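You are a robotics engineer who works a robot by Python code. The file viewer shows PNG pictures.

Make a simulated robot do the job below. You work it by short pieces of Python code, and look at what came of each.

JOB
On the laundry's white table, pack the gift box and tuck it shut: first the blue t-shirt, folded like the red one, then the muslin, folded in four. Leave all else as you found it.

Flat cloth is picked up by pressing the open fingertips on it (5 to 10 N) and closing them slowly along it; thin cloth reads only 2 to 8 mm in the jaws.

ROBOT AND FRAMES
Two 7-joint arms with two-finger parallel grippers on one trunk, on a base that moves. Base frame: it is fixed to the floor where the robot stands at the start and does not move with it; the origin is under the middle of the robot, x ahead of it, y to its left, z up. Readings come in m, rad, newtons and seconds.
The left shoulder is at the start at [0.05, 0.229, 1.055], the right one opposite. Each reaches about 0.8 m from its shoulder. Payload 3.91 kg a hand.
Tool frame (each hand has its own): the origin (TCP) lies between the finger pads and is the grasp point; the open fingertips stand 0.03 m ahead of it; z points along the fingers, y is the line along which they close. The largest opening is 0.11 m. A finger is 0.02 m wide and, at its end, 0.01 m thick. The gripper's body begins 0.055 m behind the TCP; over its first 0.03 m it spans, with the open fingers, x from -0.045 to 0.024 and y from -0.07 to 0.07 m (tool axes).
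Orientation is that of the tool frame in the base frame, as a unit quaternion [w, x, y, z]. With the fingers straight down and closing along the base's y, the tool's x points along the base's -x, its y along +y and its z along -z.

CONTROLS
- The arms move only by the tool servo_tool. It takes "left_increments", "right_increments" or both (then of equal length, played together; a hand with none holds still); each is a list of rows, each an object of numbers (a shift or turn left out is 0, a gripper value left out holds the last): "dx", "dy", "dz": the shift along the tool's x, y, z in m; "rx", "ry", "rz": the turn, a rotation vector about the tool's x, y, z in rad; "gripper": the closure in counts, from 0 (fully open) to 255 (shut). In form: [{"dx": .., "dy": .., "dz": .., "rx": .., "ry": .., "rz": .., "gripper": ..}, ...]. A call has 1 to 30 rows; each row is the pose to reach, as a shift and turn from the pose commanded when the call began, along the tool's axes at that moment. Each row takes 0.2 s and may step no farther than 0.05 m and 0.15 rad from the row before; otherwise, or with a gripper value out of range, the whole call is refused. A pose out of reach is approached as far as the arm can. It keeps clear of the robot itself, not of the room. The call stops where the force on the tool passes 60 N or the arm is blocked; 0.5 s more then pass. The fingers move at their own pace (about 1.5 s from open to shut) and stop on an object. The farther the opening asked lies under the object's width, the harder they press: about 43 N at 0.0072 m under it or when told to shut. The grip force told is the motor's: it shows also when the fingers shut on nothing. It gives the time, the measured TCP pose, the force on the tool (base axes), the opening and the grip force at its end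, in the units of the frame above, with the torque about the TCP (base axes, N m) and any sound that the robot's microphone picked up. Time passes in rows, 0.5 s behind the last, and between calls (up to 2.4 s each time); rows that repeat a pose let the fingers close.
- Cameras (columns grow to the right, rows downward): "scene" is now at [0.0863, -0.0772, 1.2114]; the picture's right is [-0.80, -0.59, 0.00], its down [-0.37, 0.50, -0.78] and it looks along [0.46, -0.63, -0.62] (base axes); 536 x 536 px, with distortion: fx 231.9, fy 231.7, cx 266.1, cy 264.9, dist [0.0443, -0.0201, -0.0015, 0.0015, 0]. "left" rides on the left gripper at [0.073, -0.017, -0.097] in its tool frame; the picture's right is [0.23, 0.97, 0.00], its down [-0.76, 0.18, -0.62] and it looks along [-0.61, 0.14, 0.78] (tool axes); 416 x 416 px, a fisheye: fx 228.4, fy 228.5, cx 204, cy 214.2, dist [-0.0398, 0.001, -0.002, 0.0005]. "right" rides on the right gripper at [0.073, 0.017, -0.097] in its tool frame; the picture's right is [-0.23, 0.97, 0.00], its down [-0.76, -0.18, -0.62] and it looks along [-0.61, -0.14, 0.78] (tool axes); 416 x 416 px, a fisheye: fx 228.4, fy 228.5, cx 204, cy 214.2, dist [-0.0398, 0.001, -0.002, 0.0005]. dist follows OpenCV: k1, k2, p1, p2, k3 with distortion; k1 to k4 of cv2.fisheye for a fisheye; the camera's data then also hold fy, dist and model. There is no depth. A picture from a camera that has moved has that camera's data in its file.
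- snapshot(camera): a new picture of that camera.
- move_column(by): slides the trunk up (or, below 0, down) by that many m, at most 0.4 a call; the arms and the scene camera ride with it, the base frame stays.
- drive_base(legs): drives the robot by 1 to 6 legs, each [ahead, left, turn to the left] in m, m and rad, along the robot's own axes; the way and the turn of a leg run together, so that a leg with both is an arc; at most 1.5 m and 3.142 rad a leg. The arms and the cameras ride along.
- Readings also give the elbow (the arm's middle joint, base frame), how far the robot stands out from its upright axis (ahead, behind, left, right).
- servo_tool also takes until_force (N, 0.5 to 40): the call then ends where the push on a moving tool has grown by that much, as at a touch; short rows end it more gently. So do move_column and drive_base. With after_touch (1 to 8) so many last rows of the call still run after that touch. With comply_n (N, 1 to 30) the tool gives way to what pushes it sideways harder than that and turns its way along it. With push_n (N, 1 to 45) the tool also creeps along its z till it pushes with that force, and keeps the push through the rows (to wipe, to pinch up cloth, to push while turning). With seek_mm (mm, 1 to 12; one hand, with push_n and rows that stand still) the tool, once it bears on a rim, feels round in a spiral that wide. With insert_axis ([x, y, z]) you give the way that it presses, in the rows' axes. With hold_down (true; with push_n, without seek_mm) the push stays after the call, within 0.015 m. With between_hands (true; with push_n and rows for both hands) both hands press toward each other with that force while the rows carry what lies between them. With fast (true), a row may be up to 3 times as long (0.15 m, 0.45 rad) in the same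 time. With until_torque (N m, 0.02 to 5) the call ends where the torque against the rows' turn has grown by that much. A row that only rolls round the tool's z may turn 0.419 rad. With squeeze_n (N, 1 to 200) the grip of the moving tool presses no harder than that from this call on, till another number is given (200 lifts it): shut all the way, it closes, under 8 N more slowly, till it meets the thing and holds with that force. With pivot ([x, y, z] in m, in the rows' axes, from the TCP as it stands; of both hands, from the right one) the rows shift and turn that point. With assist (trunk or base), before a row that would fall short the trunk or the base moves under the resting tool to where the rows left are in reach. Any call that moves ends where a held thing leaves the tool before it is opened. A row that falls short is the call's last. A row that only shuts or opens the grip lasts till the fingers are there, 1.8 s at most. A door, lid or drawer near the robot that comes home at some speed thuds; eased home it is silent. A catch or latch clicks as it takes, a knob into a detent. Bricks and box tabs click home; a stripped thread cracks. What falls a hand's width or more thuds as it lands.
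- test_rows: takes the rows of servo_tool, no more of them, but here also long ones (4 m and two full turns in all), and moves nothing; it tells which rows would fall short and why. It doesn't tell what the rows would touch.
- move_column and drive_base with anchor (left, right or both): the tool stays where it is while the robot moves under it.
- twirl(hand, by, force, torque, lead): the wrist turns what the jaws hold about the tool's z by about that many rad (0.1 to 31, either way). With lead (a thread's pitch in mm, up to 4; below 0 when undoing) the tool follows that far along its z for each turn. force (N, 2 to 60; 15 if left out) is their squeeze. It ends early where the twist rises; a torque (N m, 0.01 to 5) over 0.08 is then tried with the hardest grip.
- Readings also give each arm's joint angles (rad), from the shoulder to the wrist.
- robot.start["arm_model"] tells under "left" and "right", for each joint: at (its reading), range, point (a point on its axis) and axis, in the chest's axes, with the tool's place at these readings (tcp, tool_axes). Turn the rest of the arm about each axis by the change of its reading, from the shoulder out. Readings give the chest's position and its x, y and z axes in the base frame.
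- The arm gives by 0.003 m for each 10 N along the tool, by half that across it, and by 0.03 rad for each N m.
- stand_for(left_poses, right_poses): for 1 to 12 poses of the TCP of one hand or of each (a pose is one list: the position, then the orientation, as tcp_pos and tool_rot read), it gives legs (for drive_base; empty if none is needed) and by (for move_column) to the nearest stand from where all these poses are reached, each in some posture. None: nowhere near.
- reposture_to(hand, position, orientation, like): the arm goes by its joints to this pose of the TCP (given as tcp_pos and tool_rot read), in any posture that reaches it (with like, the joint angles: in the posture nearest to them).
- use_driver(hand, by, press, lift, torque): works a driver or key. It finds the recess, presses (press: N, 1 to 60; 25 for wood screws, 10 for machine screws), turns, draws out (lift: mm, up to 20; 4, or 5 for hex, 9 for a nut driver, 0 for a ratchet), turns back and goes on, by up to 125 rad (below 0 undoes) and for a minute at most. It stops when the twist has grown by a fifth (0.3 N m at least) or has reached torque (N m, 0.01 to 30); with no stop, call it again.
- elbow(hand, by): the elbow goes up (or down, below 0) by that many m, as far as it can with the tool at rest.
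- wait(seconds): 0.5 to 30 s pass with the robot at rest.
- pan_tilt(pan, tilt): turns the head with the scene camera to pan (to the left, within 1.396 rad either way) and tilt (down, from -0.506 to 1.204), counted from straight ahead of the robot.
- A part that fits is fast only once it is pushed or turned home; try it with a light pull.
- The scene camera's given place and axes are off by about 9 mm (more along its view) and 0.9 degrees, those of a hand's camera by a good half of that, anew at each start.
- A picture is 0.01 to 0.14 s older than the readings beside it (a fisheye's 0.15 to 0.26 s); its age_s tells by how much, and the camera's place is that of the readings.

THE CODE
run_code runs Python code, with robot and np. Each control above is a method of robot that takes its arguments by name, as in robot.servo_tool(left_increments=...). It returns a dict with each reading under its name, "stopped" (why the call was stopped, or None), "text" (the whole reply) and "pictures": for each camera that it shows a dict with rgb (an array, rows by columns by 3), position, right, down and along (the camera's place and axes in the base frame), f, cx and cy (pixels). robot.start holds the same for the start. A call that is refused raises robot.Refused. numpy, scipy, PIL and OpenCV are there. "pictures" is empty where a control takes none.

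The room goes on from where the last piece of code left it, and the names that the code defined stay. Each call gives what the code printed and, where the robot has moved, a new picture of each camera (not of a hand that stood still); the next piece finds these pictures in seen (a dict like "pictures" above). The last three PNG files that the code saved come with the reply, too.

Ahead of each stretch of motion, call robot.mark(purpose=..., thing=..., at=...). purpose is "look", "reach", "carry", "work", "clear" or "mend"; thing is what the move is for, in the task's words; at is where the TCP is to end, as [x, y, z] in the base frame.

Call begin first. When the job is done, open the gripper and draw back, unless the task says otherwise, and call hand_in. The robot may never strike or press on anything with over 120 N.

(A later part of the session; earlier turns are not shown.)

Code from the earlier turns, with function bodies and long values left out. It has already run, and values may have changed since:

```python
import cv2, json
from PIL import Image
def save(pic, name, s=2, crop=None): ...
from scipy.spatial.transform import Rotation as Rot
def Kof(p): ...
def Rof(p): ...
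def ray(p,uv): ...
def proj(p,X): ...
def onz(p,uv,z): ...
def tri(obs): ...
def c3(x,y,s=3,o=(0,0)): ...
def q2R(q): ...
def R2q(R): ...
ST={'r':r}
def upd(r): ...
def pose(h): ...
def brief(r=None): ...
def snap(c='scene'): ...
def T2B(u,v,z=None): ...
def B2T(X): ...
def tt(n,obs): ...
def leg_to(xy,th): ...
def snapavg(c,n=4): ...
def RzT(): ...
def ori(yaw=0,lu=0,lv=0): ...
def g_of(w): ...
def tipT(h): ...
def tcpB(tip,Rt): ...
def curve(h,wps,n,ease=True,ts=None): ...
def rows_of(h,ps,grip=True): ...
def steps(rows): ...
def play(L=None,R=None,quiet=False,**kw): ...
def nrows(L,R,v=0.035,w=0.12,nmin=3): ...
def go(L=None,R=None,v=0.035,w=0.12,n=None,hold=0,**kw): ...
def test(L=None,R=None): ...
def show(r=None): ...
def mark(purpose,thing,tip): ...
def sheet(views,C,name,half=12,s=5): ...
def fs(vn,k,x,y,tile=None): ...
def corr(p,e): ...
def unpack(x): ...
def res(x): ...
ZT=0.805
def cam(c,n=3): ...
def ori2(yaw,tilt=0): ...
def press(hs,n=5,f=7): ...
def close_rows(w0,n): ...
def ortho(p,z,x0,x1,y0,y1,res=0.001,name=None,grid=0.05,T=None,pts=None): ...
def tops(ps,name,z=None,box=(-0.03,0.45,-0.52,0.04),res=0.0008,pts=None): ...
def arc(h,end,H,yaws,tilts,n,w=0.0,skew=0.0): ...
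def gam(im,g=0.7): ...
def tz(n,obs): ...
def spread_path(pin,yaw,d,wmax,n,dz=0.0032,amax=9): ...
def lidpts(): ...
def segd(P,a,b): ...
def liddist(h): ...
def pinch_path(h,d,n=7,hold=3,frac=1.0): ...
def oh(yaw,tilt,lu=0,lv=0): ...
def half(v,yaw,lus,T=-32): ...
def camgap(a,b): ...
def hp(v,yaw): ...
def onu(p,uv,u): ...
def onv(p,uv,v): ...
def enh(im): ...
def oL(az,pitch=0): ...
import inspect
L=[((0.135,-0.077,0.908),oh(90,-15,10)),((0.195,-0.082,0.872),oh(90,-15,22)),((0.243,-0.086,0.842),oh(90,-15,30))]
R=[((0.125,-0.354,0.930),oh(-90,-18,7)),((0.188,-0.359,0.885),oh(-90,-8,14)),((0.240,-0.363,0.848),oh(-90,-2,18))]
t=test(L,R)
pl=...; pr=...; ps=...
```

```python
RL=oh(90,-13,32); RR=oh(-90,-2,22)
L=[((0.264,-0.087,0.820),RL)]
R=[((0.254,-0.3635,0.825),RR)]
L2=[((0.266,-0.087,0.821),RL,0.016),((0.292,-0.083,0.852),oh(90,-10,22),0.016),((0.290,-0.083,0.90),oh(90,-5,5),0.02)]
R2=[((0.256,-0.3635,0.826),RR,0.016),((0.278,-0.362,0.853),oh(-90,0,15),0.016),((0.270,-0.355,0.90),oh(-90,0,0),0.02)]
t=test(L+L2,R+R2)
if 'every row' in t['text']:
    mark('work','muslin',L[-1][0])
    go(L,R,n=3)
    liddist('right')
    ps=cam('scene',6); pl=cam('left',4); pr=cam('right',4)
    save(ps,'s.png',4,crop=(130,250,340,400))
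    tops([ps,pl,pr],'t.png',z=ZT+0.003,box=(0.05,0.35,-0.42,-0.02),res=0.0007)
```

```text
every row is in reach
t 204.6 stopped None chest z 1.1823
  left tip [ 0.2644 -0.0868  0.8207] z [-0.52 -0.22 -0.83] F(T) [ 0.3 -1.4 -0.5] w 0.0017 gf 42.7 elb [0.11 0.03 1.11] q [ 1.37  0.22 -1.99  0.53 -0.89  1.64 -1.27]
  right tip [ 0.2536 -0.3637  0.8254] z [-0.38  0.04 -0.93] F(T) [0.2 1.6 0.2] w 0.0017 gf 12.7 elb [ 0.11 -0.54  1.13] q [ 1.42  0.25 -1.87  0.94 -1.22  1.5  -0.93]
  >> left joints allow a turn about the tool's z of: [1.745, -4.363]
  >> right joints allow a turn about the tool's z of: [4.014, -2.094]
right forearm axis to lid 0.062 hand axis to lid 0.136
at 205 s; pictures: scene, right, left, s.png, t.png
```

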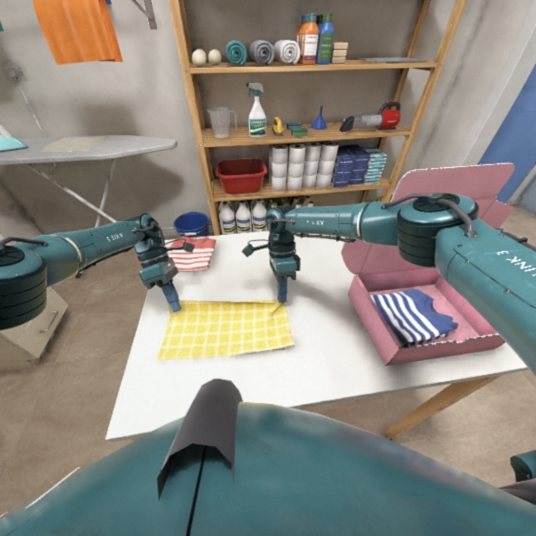

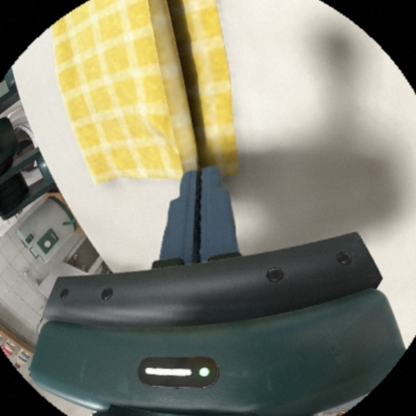

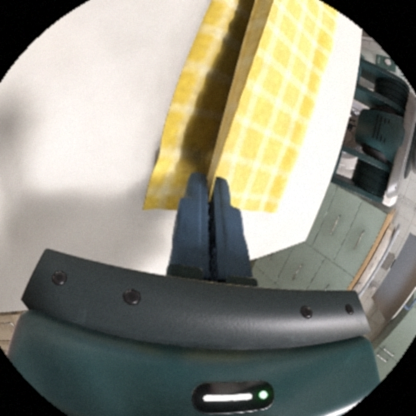

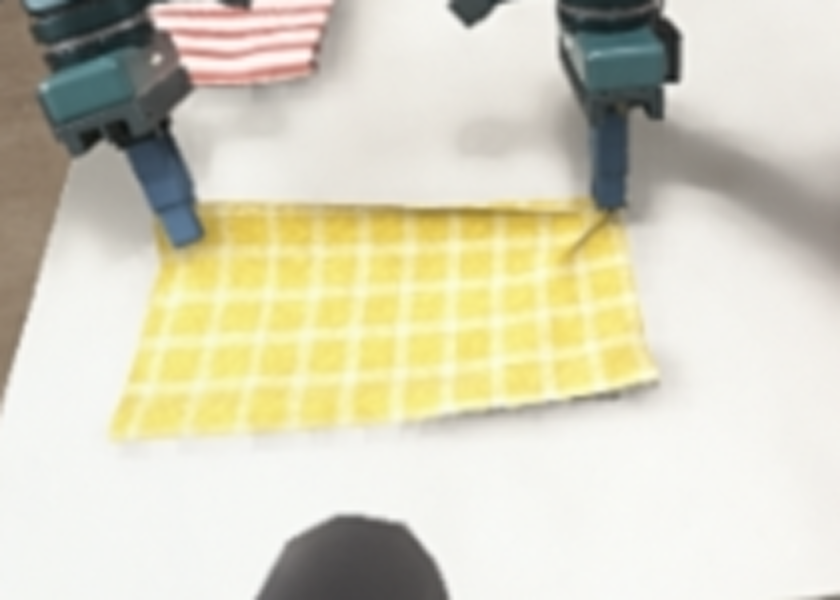

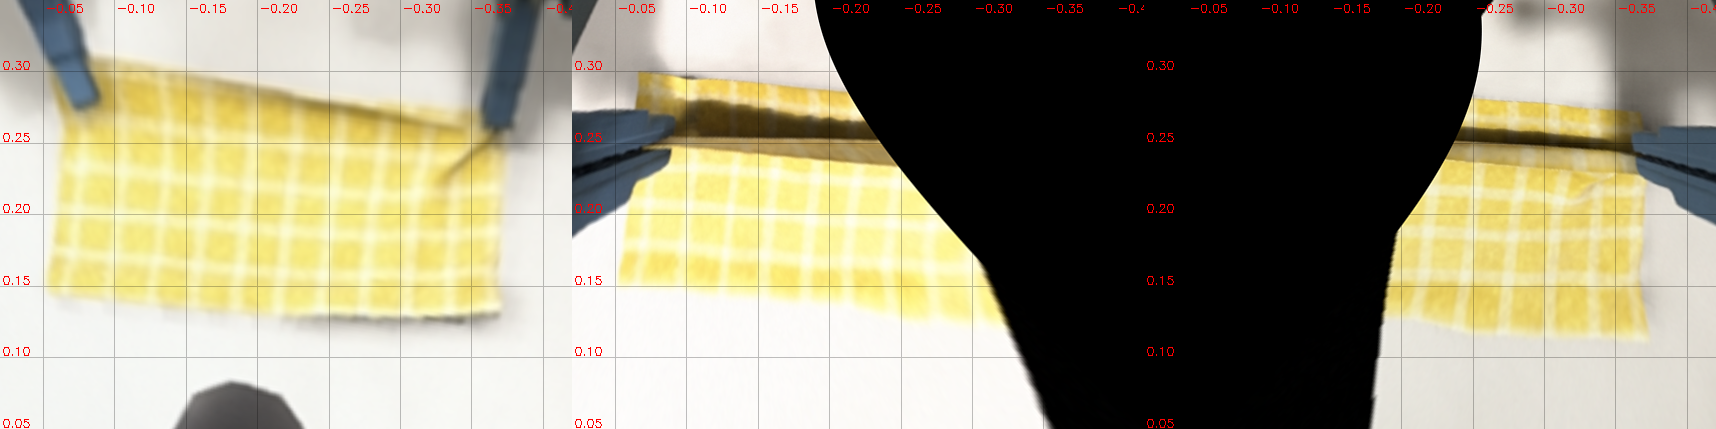

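```python
L2=[((0.266,-0.087,0.821),RL,0.016),((0.294,-0.083,0.850),oh(90,-10,20),0.016),((0.285,-0.085,0.895),oh(90,-5,3),0.022)]
R2=[((0.256,-0.3635,0.826),RR,0.016),((0.278,-0.362,0.850),oh(-90,2,12),0.016),((0.262,-0.350,0.895),oh(-90,0,-3),0.022)]
t=test(L2,R2)
if 'every row' in t['text']:
    mark('clear','muslin',L2[-1][0])
    n=10
    cl=curve('left',L2,n,ease=False,ts=[3,7,10]); cr=curve('right',R2,n,ease=False,ts=[3,7,10])
    play(cl,cr)
    liddist('right')
    ps=cam('scene',6); pl=cam('left',4); pr=cam('right',4)
    save(ps,'s.png',4,crop=(130,250,340,400))
    tops([ps,pl,pr],'t.png',z=ZT+0.003,box=(0.05,0.35,-0.42,-0.02),res=0.0007)
```

```text
every row is in reach
t 207.2 stopped None chest z 1.1853
  left tip [ 0.2848 -0.0848  0.8952] z [-0.05 -0.09 -0.99] F(T) [ 0.5  0.3 -0.2] w 0.0219 gf 0.1 elb [0.08 0.11 1.23] q [ 1.76  0.51 -2.12  1.38 -1.19  1.15 -0.85]
  right tip [ 0.2629 -0.3499  0.8948] z [ 0.05 -0.   -1.  ] F(T) [0.1 0.  0.3] w 0.0217 gf 0.1 elb [ 0.1  -0.59  1.21] q [ 1.68  0.42 -1.95  1.53 -1.5   1.22 -0.48]
  >> left joints allow a turn about the tool's z of: [2.094, -4.014]
  >> right joints allow a turn about the tool's z of: [3.491, -2.443]
right forearm axis to lid 0.129 hand axis to lid 0.15
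at 207 s; pictures: scene, right, left, s.png, t.png
```

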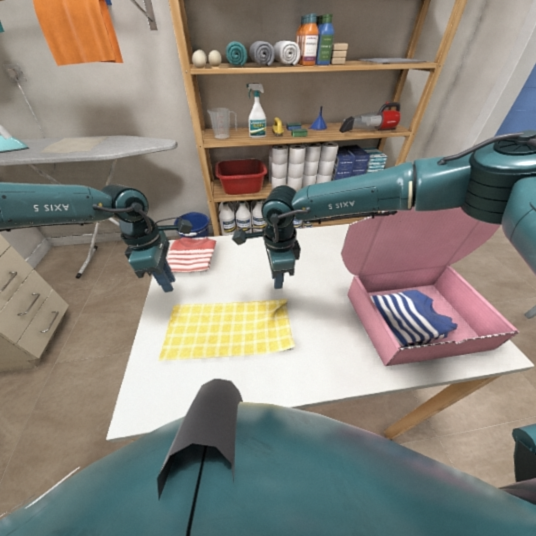

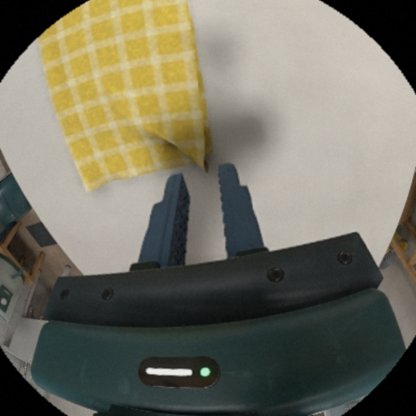

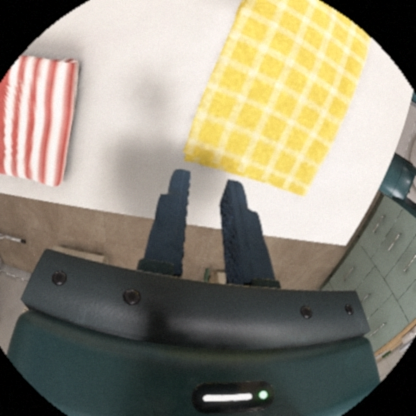

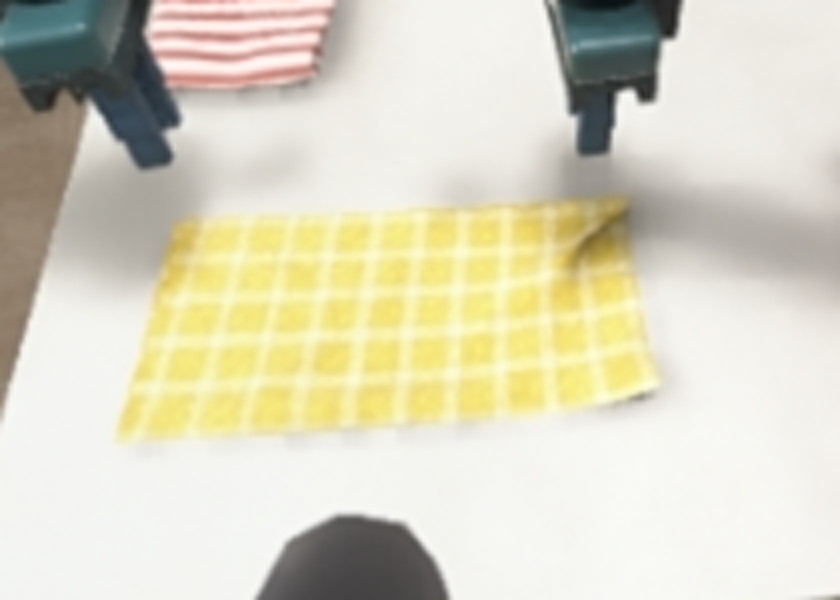

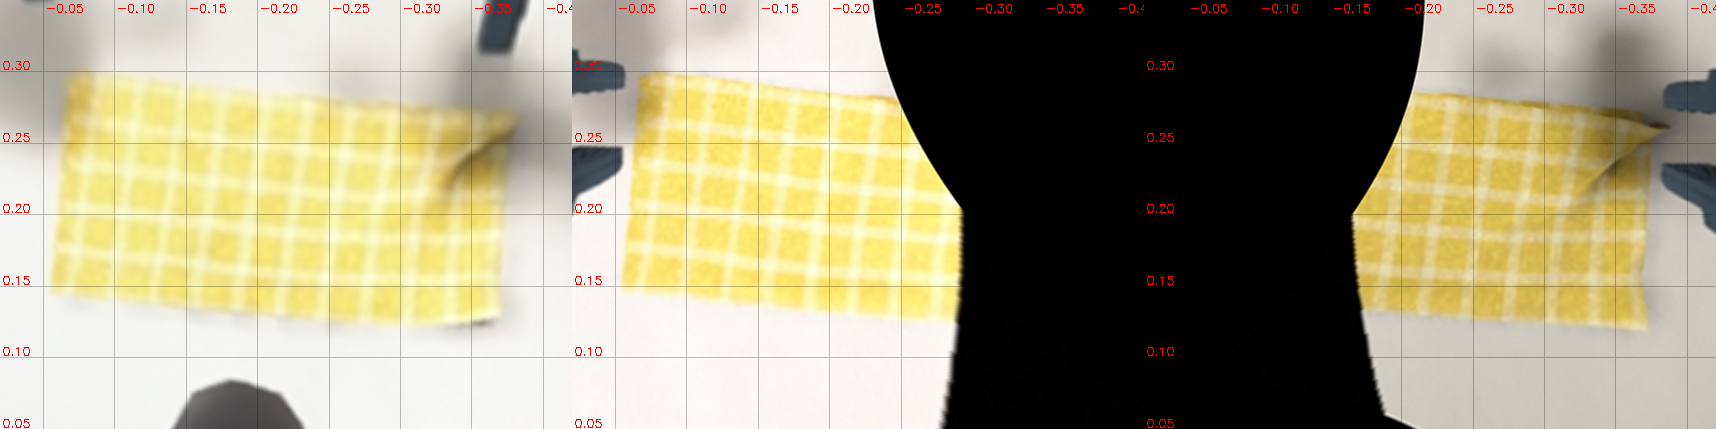

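```python
Y0=-4
OL=ori2(180+Y0,-3); OR=ori2(Y0,22)
L=[((0.275,-0.22,0.885),ori2(135,0),0.027),((0.258,-0.350,0.858),OL,0.027),((0.257,-0.354,0.835),OL,0.027)]
R=[((0.165,-0.352,0.880),ori2(-35,14),0.027),((0.135,-0.353,0.852),OR,0.027),((0.137,-0.353,0.838),OR,0.027)]
t=test(L,R)
# end of the fold
Le=[((0.27,-0.22,0.85),oh(180+Y0,-3,0,30)),((0.282,-0.09,0.83),oh(180+Y0,-3,0,35))]
Re=[((0.15,-0.21,0.85),oh(Y0,22,0,30)),((0.162,-0.08,0.83),oh(Y0,22,0,35))]
t2=test(L+Le,R+Re)
print(t2.keys())
```

```text
every row is in reach
right hand would fall short: row 5 (row 5: the arm would meet the robot's body; short by 0.08 m and 0.052 rad; no clear posture reaches the last pose from here; it does with the base 0.0 m ahead and 0.1 to the left; it does with the tool turned by [0.489, -0.087, 0.175] rad about the base axes; with assist the robot looks for a place from which the rows are in reach)
dict_keys(['stopped', 'text', 'right hand would fall short', 'pictures'])
at 207 s; pictures: scene
```

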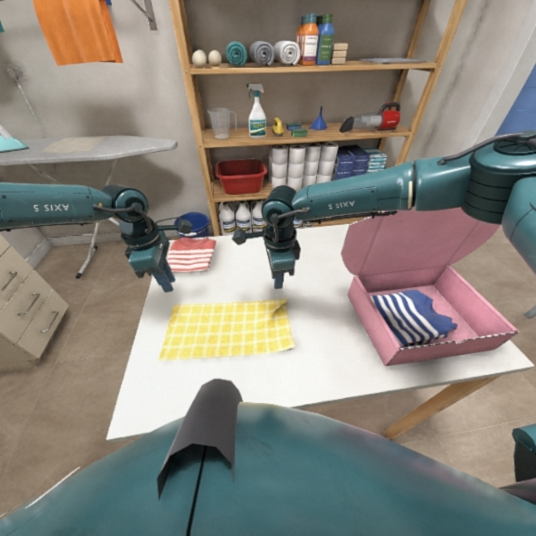

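```python
def tq(L=None,R=None):
    a={}
    for h,W in (('left',L),('right',R)):
        if W: a[h+'_increments']=rows_of(h,[(w[0],w[1],None) for w in W],False)
    return robot.test_rows(**a)['text']
for tilt in (22,10,0,-10):
    for lean in (35,25,15):
        Re=[((0.15,-0.21,0.85),oh(Y0,(22+tilt)/2,0,lean)),((0.162,-0.08,0.83),oh(Y0,tilt,0,lean))]
        print(tilt,lean,tq(None,R+Re)[:150])
print(ST['r'].keys())
print(robot.start['arm_model']['right'])
```

```text
22 35 right hand would fall short: row 5 (row 5: joint 2, 6 at its end (1 is at the shoulder); short by 0.088 m and 0.0 rad; no clear posture reaches the la
22 25 right hand would fall short: row 5 (row 5: joint 2 at its end (1 is at the shoulder); short by 0.055 m and 0.0 rad; no clear posture reaches the last 
22 15 right hand would fall short: row 5 (row 5: joint 2 at its end (1 is at the shoulder); short by 0.021 m and 0.0 rad; no clear posture reaches the last 
10 35 right hand would fall short: row 5 (row 5: joint 2, 6 at its end (1 is at the shoulder); short by 0.092 m and 0.07 rad; no clear posture reaches the l
10 25 right hand would fall short: row 5 (row 5: joint 2 at its end (1 is at the shoulder); short by 0.059 m and 0.052 rad; no clear posture reaches the las
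10 15 right hand would fall short: row 5 (row 5: joint 2 at its end (1 is at the shoulder); short by 0.025 m and 0.017 rad; no clear posture reaches the las
0 35 right hand would fall short: row 5 (row 5: joint 2, 6 at its end (1 is at the shoulder); short by 0.098 m and 0.157 rad; no clear posture reaches the 
0 25 right hand would fall short: row 5 (row 5: joint 2 at its end (1 is at the shoulder); short by 0.065 m and 0.105 rad; no clear posture reaches the las
0 15 right hand would fall short: row 5 (row 5: joint 2 at its end (1 is at the shoulder); short by 0.031 m and 0.052 rad; no clear posture reaches the las
-10 35 right hand would fall short: row 5 (row 5: joint 2 at its end (1 is at the shoulder); short by 0.103 m and 0.244 rad; no clear posture reaches the las
-10 25 right hand would fall short: row 5 (row 5: joint 2 at its end (1 is at the shoulder); short by 0.072 m and 0.157 rad; no clear posture reaches the las
-10 15 right hand would fall short: row 5 (row 5: joint 2 at its end (1 is at the shoulder); short by 0.04 m and 0.087 rad; no clear posture reaches the last
dict_keys(['stopped', 'text', 't', 'left_tcp_pos', 'left_tool_rot', 'left_force', 'left_moment', 'left_width', 'left_gripper_force', 'left_joint angles', 'left_elbow', 'right_tcp_pos', 'right_tool_rot', 'right_force', 'right_moment', 'right_width', 'right_gripper_force', 'right_joint angles', 'right_elbow', "left joints allow a turn about the tool's z of", "right joints allow a turn about the tool's z of", 'trunk travel left (down, up)', 'robot x, y, heading', 'stands out', 'chest position', 'chest axes', 'head pan, tilt', 'pictures'])
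{'at': [0.72902, 1.85337, -0.55746, 2.28237, -1.29364, 1.57219, -2.5967], 'range': [[-1.15192, 2.96706], [-0.40143, 2.56563], [-2.56563, 2.56563], [0.03491, 2.51327], [-2.86234, 2.86234], [-2.00713, 2.00713], [-3.00197, 3.00197]], 'point': [[0.05, -0.1646, 0.0], [0.05, -0.229, 0.0], [0.0327, -0.3183, 0.0193], [0.0119, -0.5297, 0.0682], [0.104, -0.4967, 0.0743], [0.2788, -0.3915, 0.0754], [0.2792, -0.3917, 0.0204]], 'axis': [[0.0, -1.0, 0.0], [-0.7458, 0.0, -0.6662], [-0.1857, -0.9604, 0.2079], [-0.1483, 0.2366, 0.9602], [0.8569, 0.5154, 0.0054], [-0.5154, 0.8569, -0.0058], [0.0064, -0.0029, -1.0]], 'slides': [False, False, False, False, False, False, False], 'tcp': [0.28, -0.3921, -0.1146], 'tool_axes': [[-1.0, 0.0033, -0.0064], [0.0034, 1.0, -0.0029], [0.0064, -0.0029, -1.0]]}
at 207 s; pictures: scene
```

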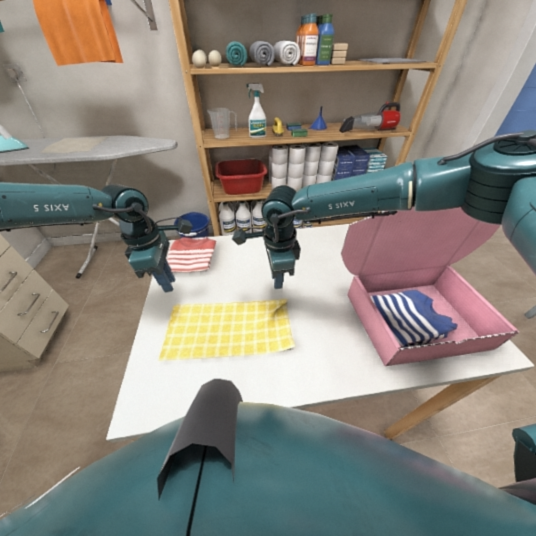

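```python
mark('reach','muslin',L[-1][0])
n=14
cl=curve('left',L,n); cr=curve('right',R,n,ts=[4,7,10])
print(steps(cl) if False else '')
play(cl,cr)
ps=cam('scene',6); pl=cam('left',4); pr=cam('right',4)
save(ps,'s.png',4,crop=(130,230,340,400))
tops([ps,pl,pr],'t.png',z=ZT+0.003,box=(0.08,0.32,-0.44,-0.26),res=0.0003)
```

```text
Traceback (most recent call last):
  File "code85", line 5, in <module>
    play(cl,cr)
    ~~~~^^^^^^^
  File "code11", line 48, in play
    r=upd(robot.servo_tool(**a,**kw))
          ~~~~~~~~~~~~~~~~^^^^^^^^^^
Refused: row 3 steps farther than a row can; nothing moved
at 207 s; pictures: scene
```

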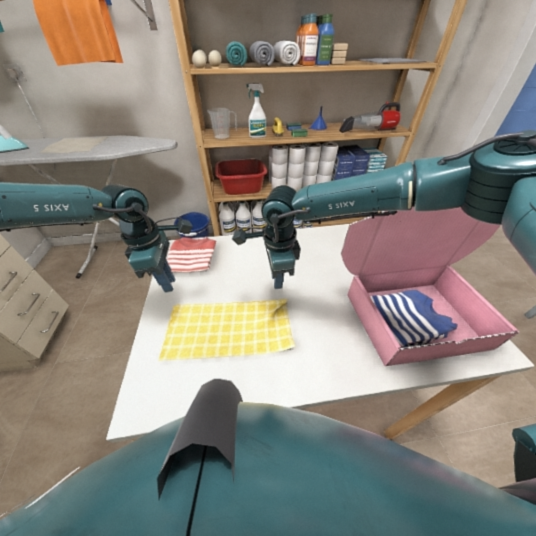

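```python
def maxstep(h,c):
    t,Rr=tipT(h); P=[(t-0.03*Rr[:,2],Rr)]+[(p[0]-0.03*p[1][:,2],p[1]) for p in c]
    return max(np.linalg.norm(P[i+1][0]-P[i][0]) for i in range(len(c))),max(Rot.from_matrix(P[i][1].T@P[i+1][1]).magnitude() for i in range(len(c)))
def fit(L=None,R=None,tl=None,tr=None,n0=3,v=0.045,w=0.14,ease=True):
    for n in range(n0,61):
        cl=curve('left',L,n,ease,tl) if L else None; cr=curve('right',R,n,ease,tr) if R else None
        m=[maxstep(h,c) for h,c in (('left',cl),('right',cr)) if c]
        if max(x[0] for x in m)<v and max(x[1] for x in m)<w: break
    print('rows',n); return cl,cr
R=[((0.175,-0.352,0.880),ori2(-40,12),0.027),((0.135,-0.353,0.852),OR,0.027),((0.137,-0.353,0.838),OR,0.027)]
cl,cr=fit(L,R,None,[4.5,8,10])
play(cl,cr)
ps=cam('scene',6); pl=cam('left',4); pr=cam('right',4)
save(ps,'s.png',4,crop=(130,230,340,400))
tops([ps,pl,pr],'t.png',z=ZT+0.003,box=(0.08,0.32,-0.44,-0.26),res=0.0003)
```

```text
rows 18
t 211.3 stopped None chest z 1.1859
  left tip [ 0.2568 -0.3541  0.8345] z [ 0.05  0.   -1.  ] F(T) [ 0.1  0.4 -0.2] w 0.0268 gf 0.0 elb [ 0.1  -0.12  1.17] q [ 1.54 -0.25 -2.08  0.9  -1.31  1.14  1.04]
  right tip [ 0.1368 -0.3535  0.8379] z [ 0.37 -0.03 -0.93] F(T) [-0.   0.1  0.5] w 0.0268 gf 0.1 elb [ 0.09 -0.6   1.2 ] q [ 1.67  0.44 -2.22  2.18 -2.27  1.18 -1.09]
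  >> left joints allow a turn about the tool's z of: [4.014, -1.92]
  >> right joints allow a turn about the tool's z of: [5.061, -2.269]
at 211 s; pictures: scene, right, left, s.png, t.png
```

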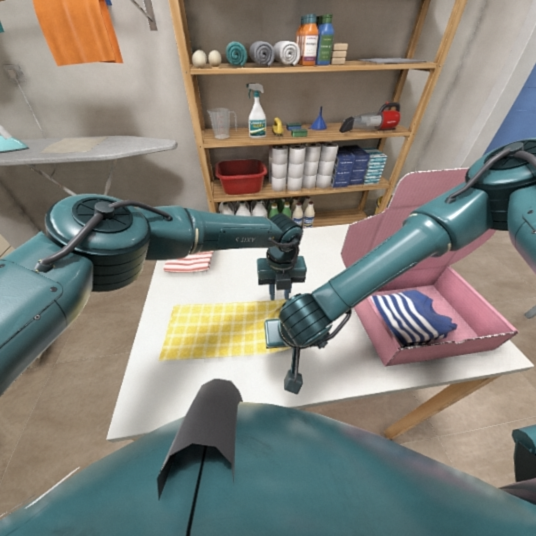

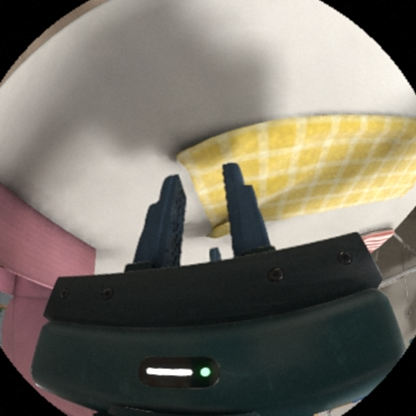

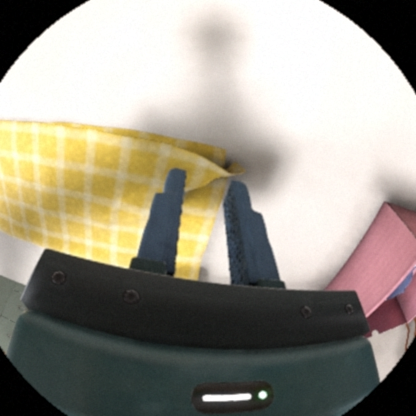

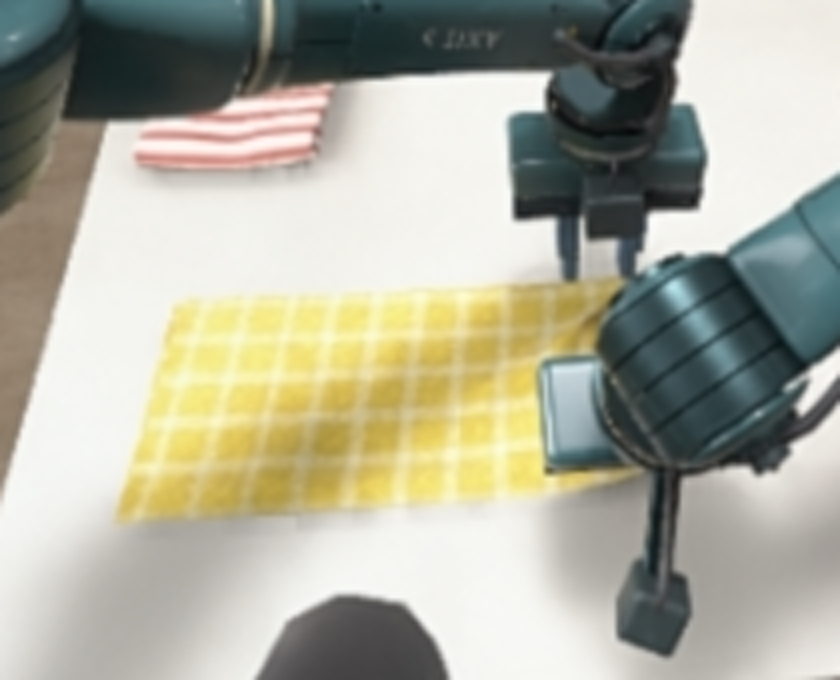

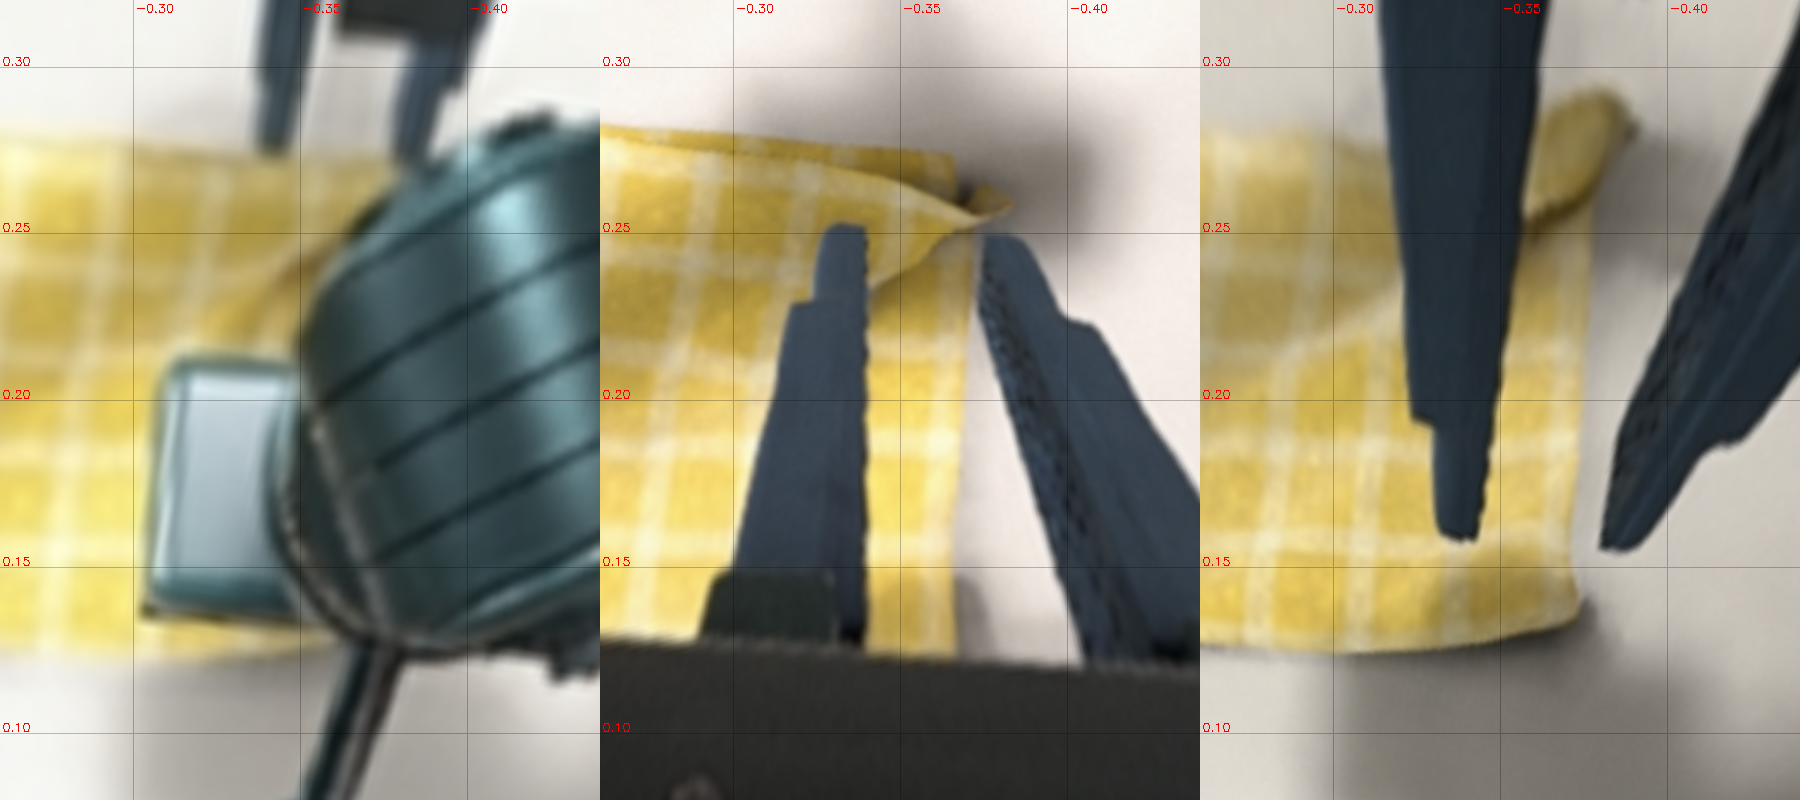

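```python
L=[((0.255,-0.3478,0.8075),OL,0.027)]
R=[((0.143,-0.3515,0.8165),OR,0.027)]
mark('reach','muslin',L[-1][0])
go(L,R,n=3)
press(['left','right'],6,7); show()
d=(0.07,1)
play(pinch_path('left',d,7,3),pinch_path('right',d,7,3),push_n=7)
ps=cam('scene',4); pl=cam('left',4); pr=cam('right',4)
Image.fromarray(np.hstack([cv2.resize(p['rgb'][90:290,100:300],None,fx=4,fy=4,interpolation=cv2.INTER_CUBIC) for p in (pl,pr)])).save('h.png')
```

```text
t 212.2 stopped None chest z 1.1859
  left tip [ 0.2551 -0.3475  0.8075] z [ 0.05 -0.01 -1.  ] F(T) [ 0.6  0.2 -0.1] w 0.0268 gf 0.0 elb [ 0.1  -0.11  1.15] q [ 1.49 -0.24 -2.11  0.89 -1.34  1.1   1.04]
  right tip [ 0.1431 -0.3507  0.8163] z [ 0.37 -0.02 -0.93] F(T) [ 0.1 -0.1  0.1] w 0.0268 gf 0.0 elb [ 0.1  -0.59  1.19] q [ 1.61  0.43 -2.24  2.13 -2.32  1.15 -1.09]
  >> left joints allow a turn about the tool's z of: [4.014, -1.92]
  >> right joints allow a turn about the tool's z of: [5.061, -2.094]
t 213.7 stopped None chest z 1.1858
  left tip [ 0.2557 -0.3476  0.8023] z [ 0.05 -0.01 -1.  ] F(T) [-0.   1.2  8.4] w 0.0268 gf 0.1 elb [ 0.1  -0.11  1.15] q [ 1.48 -0.25 -2.11  0.87 -1.34  1.09  1.03]
  right tip [ 0.146  -0.3509  0.8099] z [ 0.37 -0.02 -0.93] F(T) [-1.   0.9  5.7] w 0.0266 gf 0.0 elb [ 0.1  -0.59  1.18] q [ 1.6   0.43 -2.24  2.1  -2.33  1.13 -1.1 ]
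  >> left joints allow a turn about the tool's z of: [4.014, -1.92]
  >> right joints allow a turn about the tool's z of: [5.061, -2.094]
t 220.8 stopped None chest z 1.1857
  left tip [ 0.2566 -0.3377  0.8025] z [ 0.06 -0.01 -1.  ] F(T) [-0.1 -0.3  5. ] w 0.0019 gf 12.3 elb [ 0.1  -0.1   1.15] q [ 1.49 -0.21 -2.12  0.92 -1.35  1.08  1.05]
  right tip [ 0.1477 -0.3399  0.8099] z [ 0.38 -0.02 -0.93] F(T) [-0.8 -1.7  8.1] w 0.0 gf 13.4 elb [ 0.1  -0.58  1.18] q [ 1.59  0.39 -2.22  2.08 -2.32  1.15 -1.1 ]
  >> left joints allow a turn about the tool's z of: [4.014, -1.92]
  >> right joints allow a turn about the tool's z of: [4.887, -2.094]
at 221 s; pictures: scene, right, left, h.png
```

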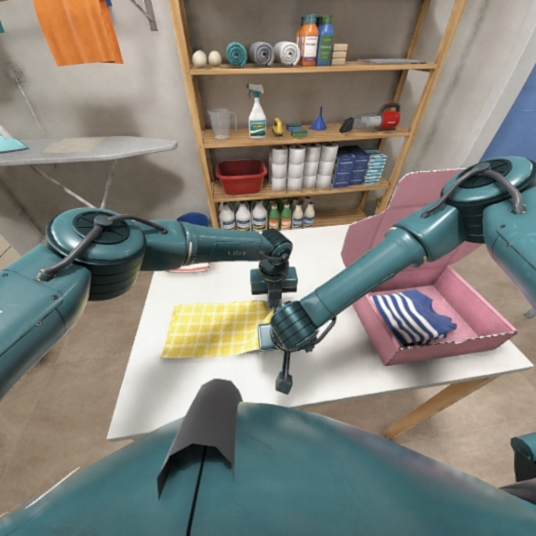

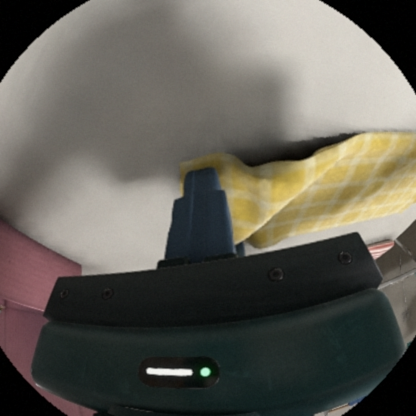

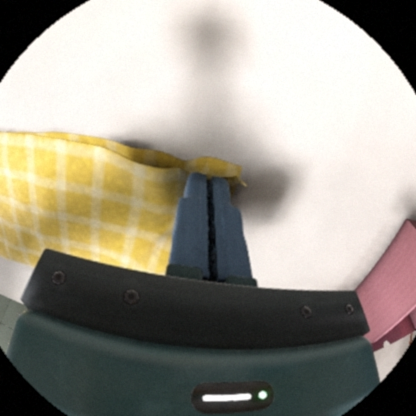

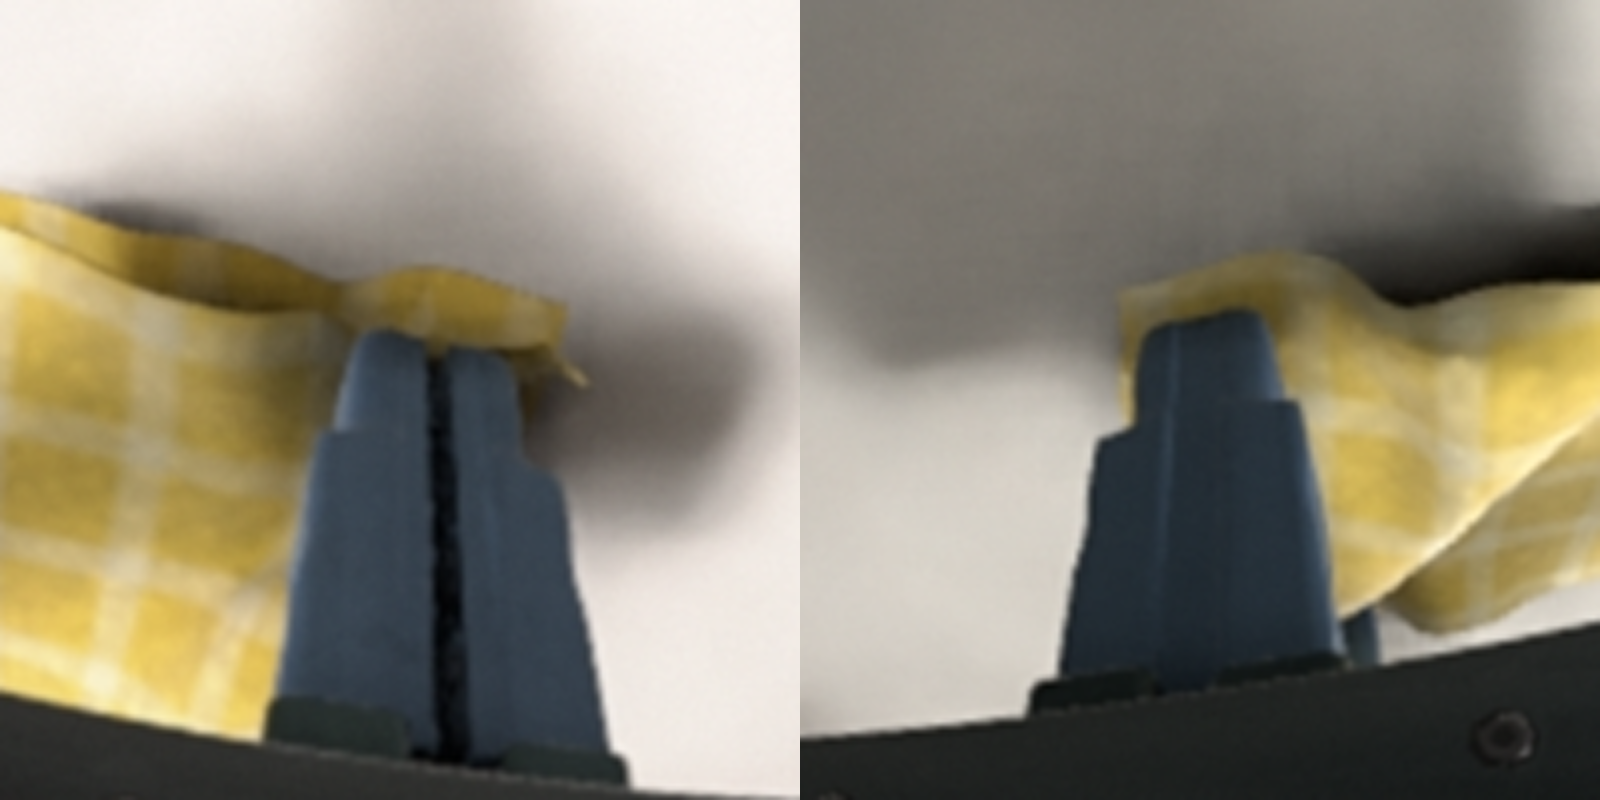

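```python
r=ST['r']; print(r['stands out'],r['trunk travel left (down, up)'],r['left_moment'],r['right_moment'])
tl,Rl=tipT('left'); tr,Rr=tipT('right')
e=np.array([0.07,1,0]); e/=np.linalg.norm(e)
n=6
cl=[(tl-e*0.021*k/n,Rl,0.027*k/n) for k in range(1,n+1)]
cr=[(tr-e*0.026*k/n,Rr,0.0) for k in range(1,n+1)]
mark('mend','muslin',cl[-1][0])
play(cl,cr,push_n=4)
tl,Rl=tipT('left'); tr,Rr=tipT('right')
L=[(tl+[0,0,0.025],None,0.03),((0.264,-0.31,0.865),OL,0.05)]
R=[(tr+[-0.004,0,0.025],None,0.01),((0.135,-0.31,0.87),OR,0.05)]
mark('reach','muslin',(0.27,-0.215,0.81))
go(L,R,n=6)
ps=cam('scene',6); pl=cam('left',4); pr=cam('right',4)
save(ps,'s.png',4,crop=(130,230,340,400))
tops([ps,pl,pr],'t.png',z=ZT+0.003,box=(0.05,0.35,-0.42,-0.02),res=0.0007)
```

```text
[0.59, 0.3, 0.3, 0.4] [-0.406, 0.097] [-0.06, 0.1, -0.02] [-0.07, 0.0, -0.01]
t 222.4 stopped None chest z 1.1857
  left tip [ 0.2556 -0.3572  0.8024] z [ 0.06 -0.01 -1.  ] F(T) [0.5 1.7 3.9] w 0.0266 gf 0.0 elb [ 0.1  -0.12  1.14] q [ 1.46 -0.28 -2.11  0.84 -1.34  1.1   1.03]
  right tip [ 0.1454 -0.3645  0.8098] z [ 0.38 -0.02 -0.93] F(T) [-0.   1.2  4.5] w 0.0 gf 13.1 elb [ 0.09 -0.61  1.18] q [ 1.61  0.47 -2.26  2.13 -2.36  1.12 -1.11]
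  >> left joints allow a turn about the tool's z of: [4.014, -1.92]
  >> right joints allow a turn about the tool's z of: [5.061, -2.094]
t 224.1 stopped None chest z 1.1857
  left tip [ 0.2642 -0.31    0.8637] z [ 0.05 -0.01 -1.  ] F(T) [ 0.3  0.6 -0.2] w 0.0503 gf 0.1 elb [ 0.11 -0.07  1.2 ] q [ 1.64 -0.09 -2.06  1.11 -1.32  1.14  1.07]
  right tip [ 0.1355 -0.3112  0.8688] z [ 0.37 -0.03 -0.93] F(T) [-0.1 -0.1  0.2] w 0.0498 gf 0.0 elb [ 0.1  -0.57  1.21] q [ 1.7   0.34 -2.1   2.16 -2.13  1.25 -1.09]
  >> left joints allow a turn about the tool's z of: [4.014, -1.92]
  >> right joints allow a turn about the tool's z of: [4.887, -2.269]
at 224 s; pictures: scene, right, left, s.png, t.png
```

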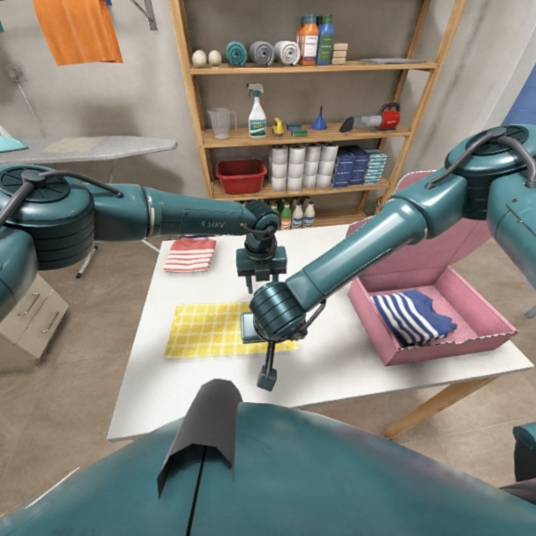

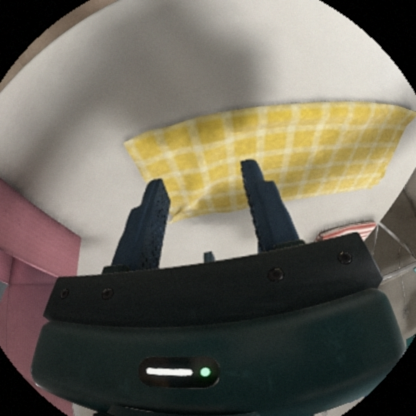

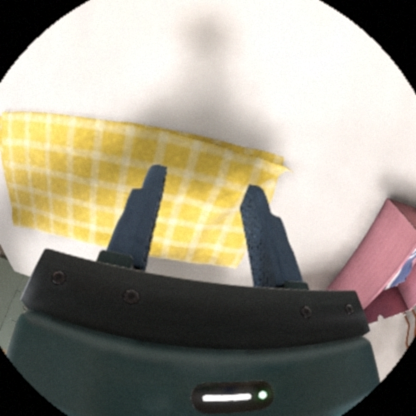

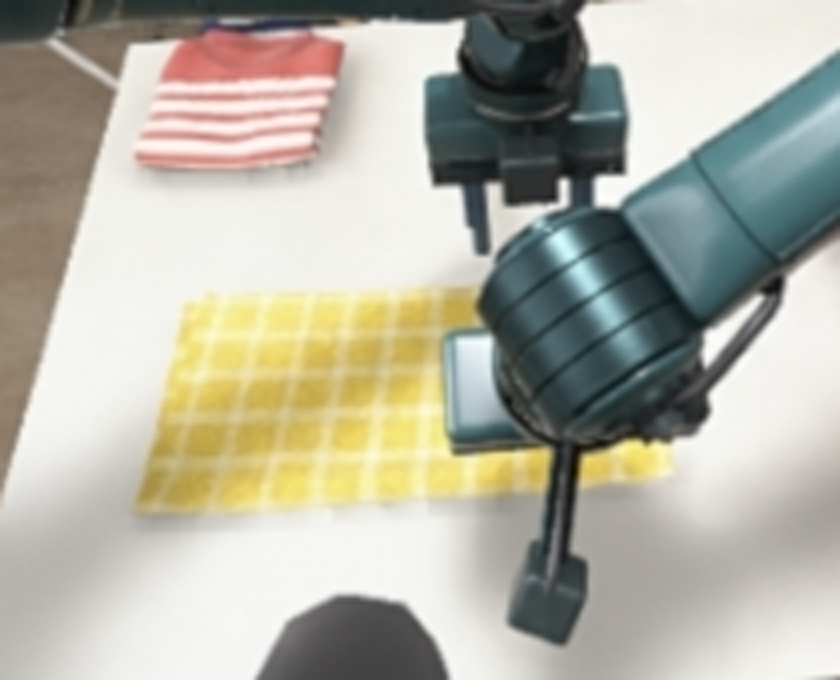

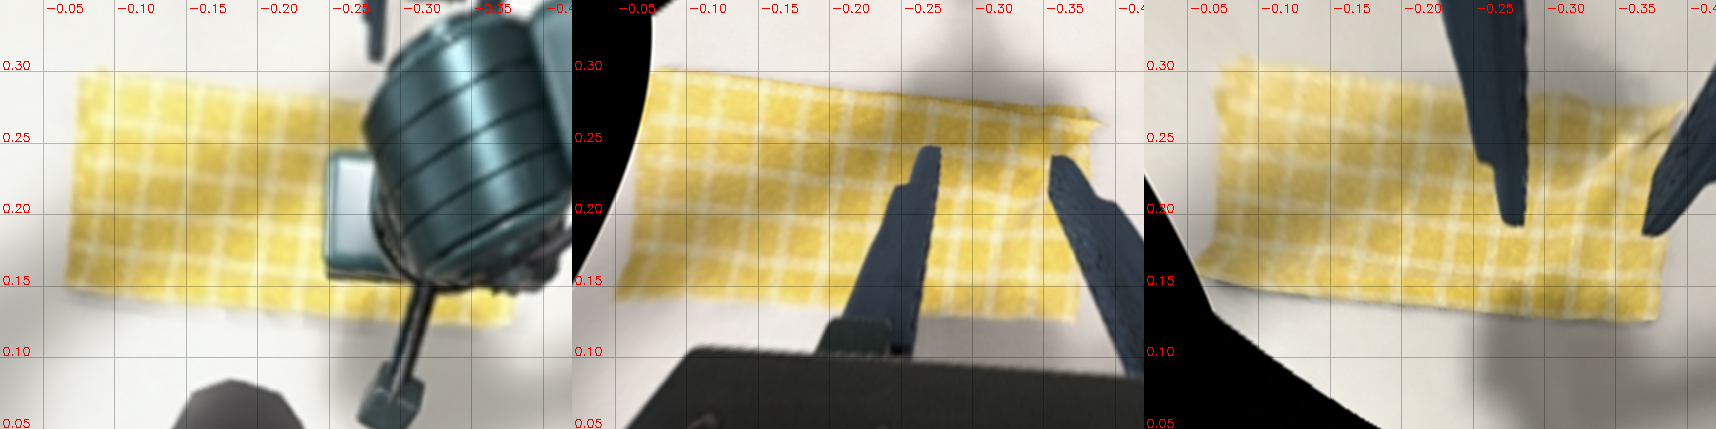

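```python
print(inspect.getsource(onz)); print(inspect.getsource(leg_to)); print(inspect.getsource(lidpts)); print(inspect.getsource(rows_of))
save(ps,'s.png',5,crop=(340,330,536,536))
for px in [(386,434),(392,440),(398,437)]:
    print(B2T(onz(ps,px,0.0)))
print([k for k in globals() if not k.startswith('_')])
```

```text
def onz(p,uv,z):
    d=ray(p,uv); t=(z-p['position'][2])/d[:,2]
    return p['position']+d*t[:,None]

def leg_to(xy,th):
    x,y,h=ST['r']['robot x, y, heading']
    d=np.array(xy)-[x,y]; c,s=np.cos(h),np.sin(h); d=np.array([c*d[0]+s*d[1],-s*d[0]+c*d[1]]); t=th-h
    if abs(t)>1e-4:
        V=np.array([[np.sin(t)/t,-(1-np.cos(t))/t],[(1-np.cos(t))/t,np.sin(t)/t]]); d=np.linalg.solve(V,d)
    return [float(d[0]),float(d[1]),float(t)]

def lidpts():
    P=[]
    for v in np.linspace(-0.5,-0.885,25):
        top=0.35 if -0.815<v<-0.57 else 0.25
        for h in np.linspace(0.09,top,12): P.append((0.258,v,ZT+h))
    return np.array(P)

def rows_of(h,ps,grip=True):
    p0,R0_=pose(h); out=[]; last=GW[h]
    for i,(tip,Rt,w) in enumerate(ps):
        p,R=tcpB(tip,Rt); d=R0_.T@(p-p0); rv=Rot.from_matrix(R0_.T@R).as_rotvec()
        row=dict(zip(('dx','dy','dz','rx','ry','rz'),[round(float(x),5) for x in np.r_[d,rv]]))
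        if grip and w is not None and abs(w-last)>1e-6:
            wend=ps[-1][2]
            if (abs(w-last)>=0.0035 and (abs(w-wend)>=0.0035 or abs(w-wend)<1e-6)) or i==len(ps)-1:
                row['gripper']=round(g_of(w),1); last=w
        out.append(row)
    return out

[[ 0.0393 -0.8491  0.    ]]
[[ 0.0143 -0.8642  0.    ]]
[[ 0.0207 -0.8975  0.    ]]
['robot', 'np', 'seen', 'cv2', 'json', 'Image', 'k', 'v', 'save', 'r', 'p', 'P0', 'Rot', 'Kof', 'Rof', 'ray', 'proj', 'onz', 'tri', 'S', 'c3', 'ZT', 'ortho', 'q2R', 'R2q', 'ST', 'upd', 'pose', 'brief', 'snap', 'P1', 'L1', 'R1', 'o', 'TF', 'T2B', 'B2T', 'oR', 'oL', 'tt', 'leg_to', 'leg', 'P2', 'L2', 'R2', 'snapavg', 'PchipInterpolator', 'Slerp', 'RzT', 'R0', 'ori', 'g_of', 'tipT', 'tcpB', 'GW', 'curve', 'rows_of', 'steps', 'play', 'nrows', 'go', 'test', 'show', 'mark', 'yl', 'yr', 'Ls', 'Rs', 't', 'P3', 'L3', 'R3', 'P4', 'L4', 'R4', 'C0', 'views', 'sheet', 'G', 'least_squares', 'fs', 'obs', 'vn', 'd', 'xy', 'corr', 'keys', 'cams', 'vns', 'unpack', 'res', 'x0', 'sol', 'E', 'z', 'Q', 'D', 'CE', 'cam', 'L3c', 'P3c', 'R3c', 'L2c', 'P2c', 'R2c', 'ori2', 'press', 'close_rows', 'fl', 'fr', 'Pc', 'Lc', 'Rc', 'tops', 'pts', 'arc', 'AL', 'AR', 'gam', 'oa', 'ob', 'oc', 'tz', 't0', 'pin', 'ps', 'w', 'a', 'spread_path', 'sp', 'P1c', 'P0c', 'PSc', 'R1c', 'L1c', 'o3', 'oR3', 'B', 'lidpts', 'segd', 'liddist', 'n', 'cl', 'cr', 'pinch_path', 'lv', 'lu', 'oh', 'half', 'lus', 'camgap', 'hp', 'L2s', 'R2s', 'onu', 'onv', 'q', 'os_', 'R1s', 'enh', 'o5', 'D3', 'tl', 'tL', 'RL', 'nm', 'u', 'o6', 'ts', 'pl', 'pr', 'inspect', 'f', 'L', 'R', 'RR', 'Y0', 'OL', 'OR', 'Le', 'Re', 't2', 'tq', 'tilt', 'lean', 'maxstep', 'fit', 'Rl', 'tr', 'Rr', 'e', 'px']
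at 224 s; pictures: s.png
```

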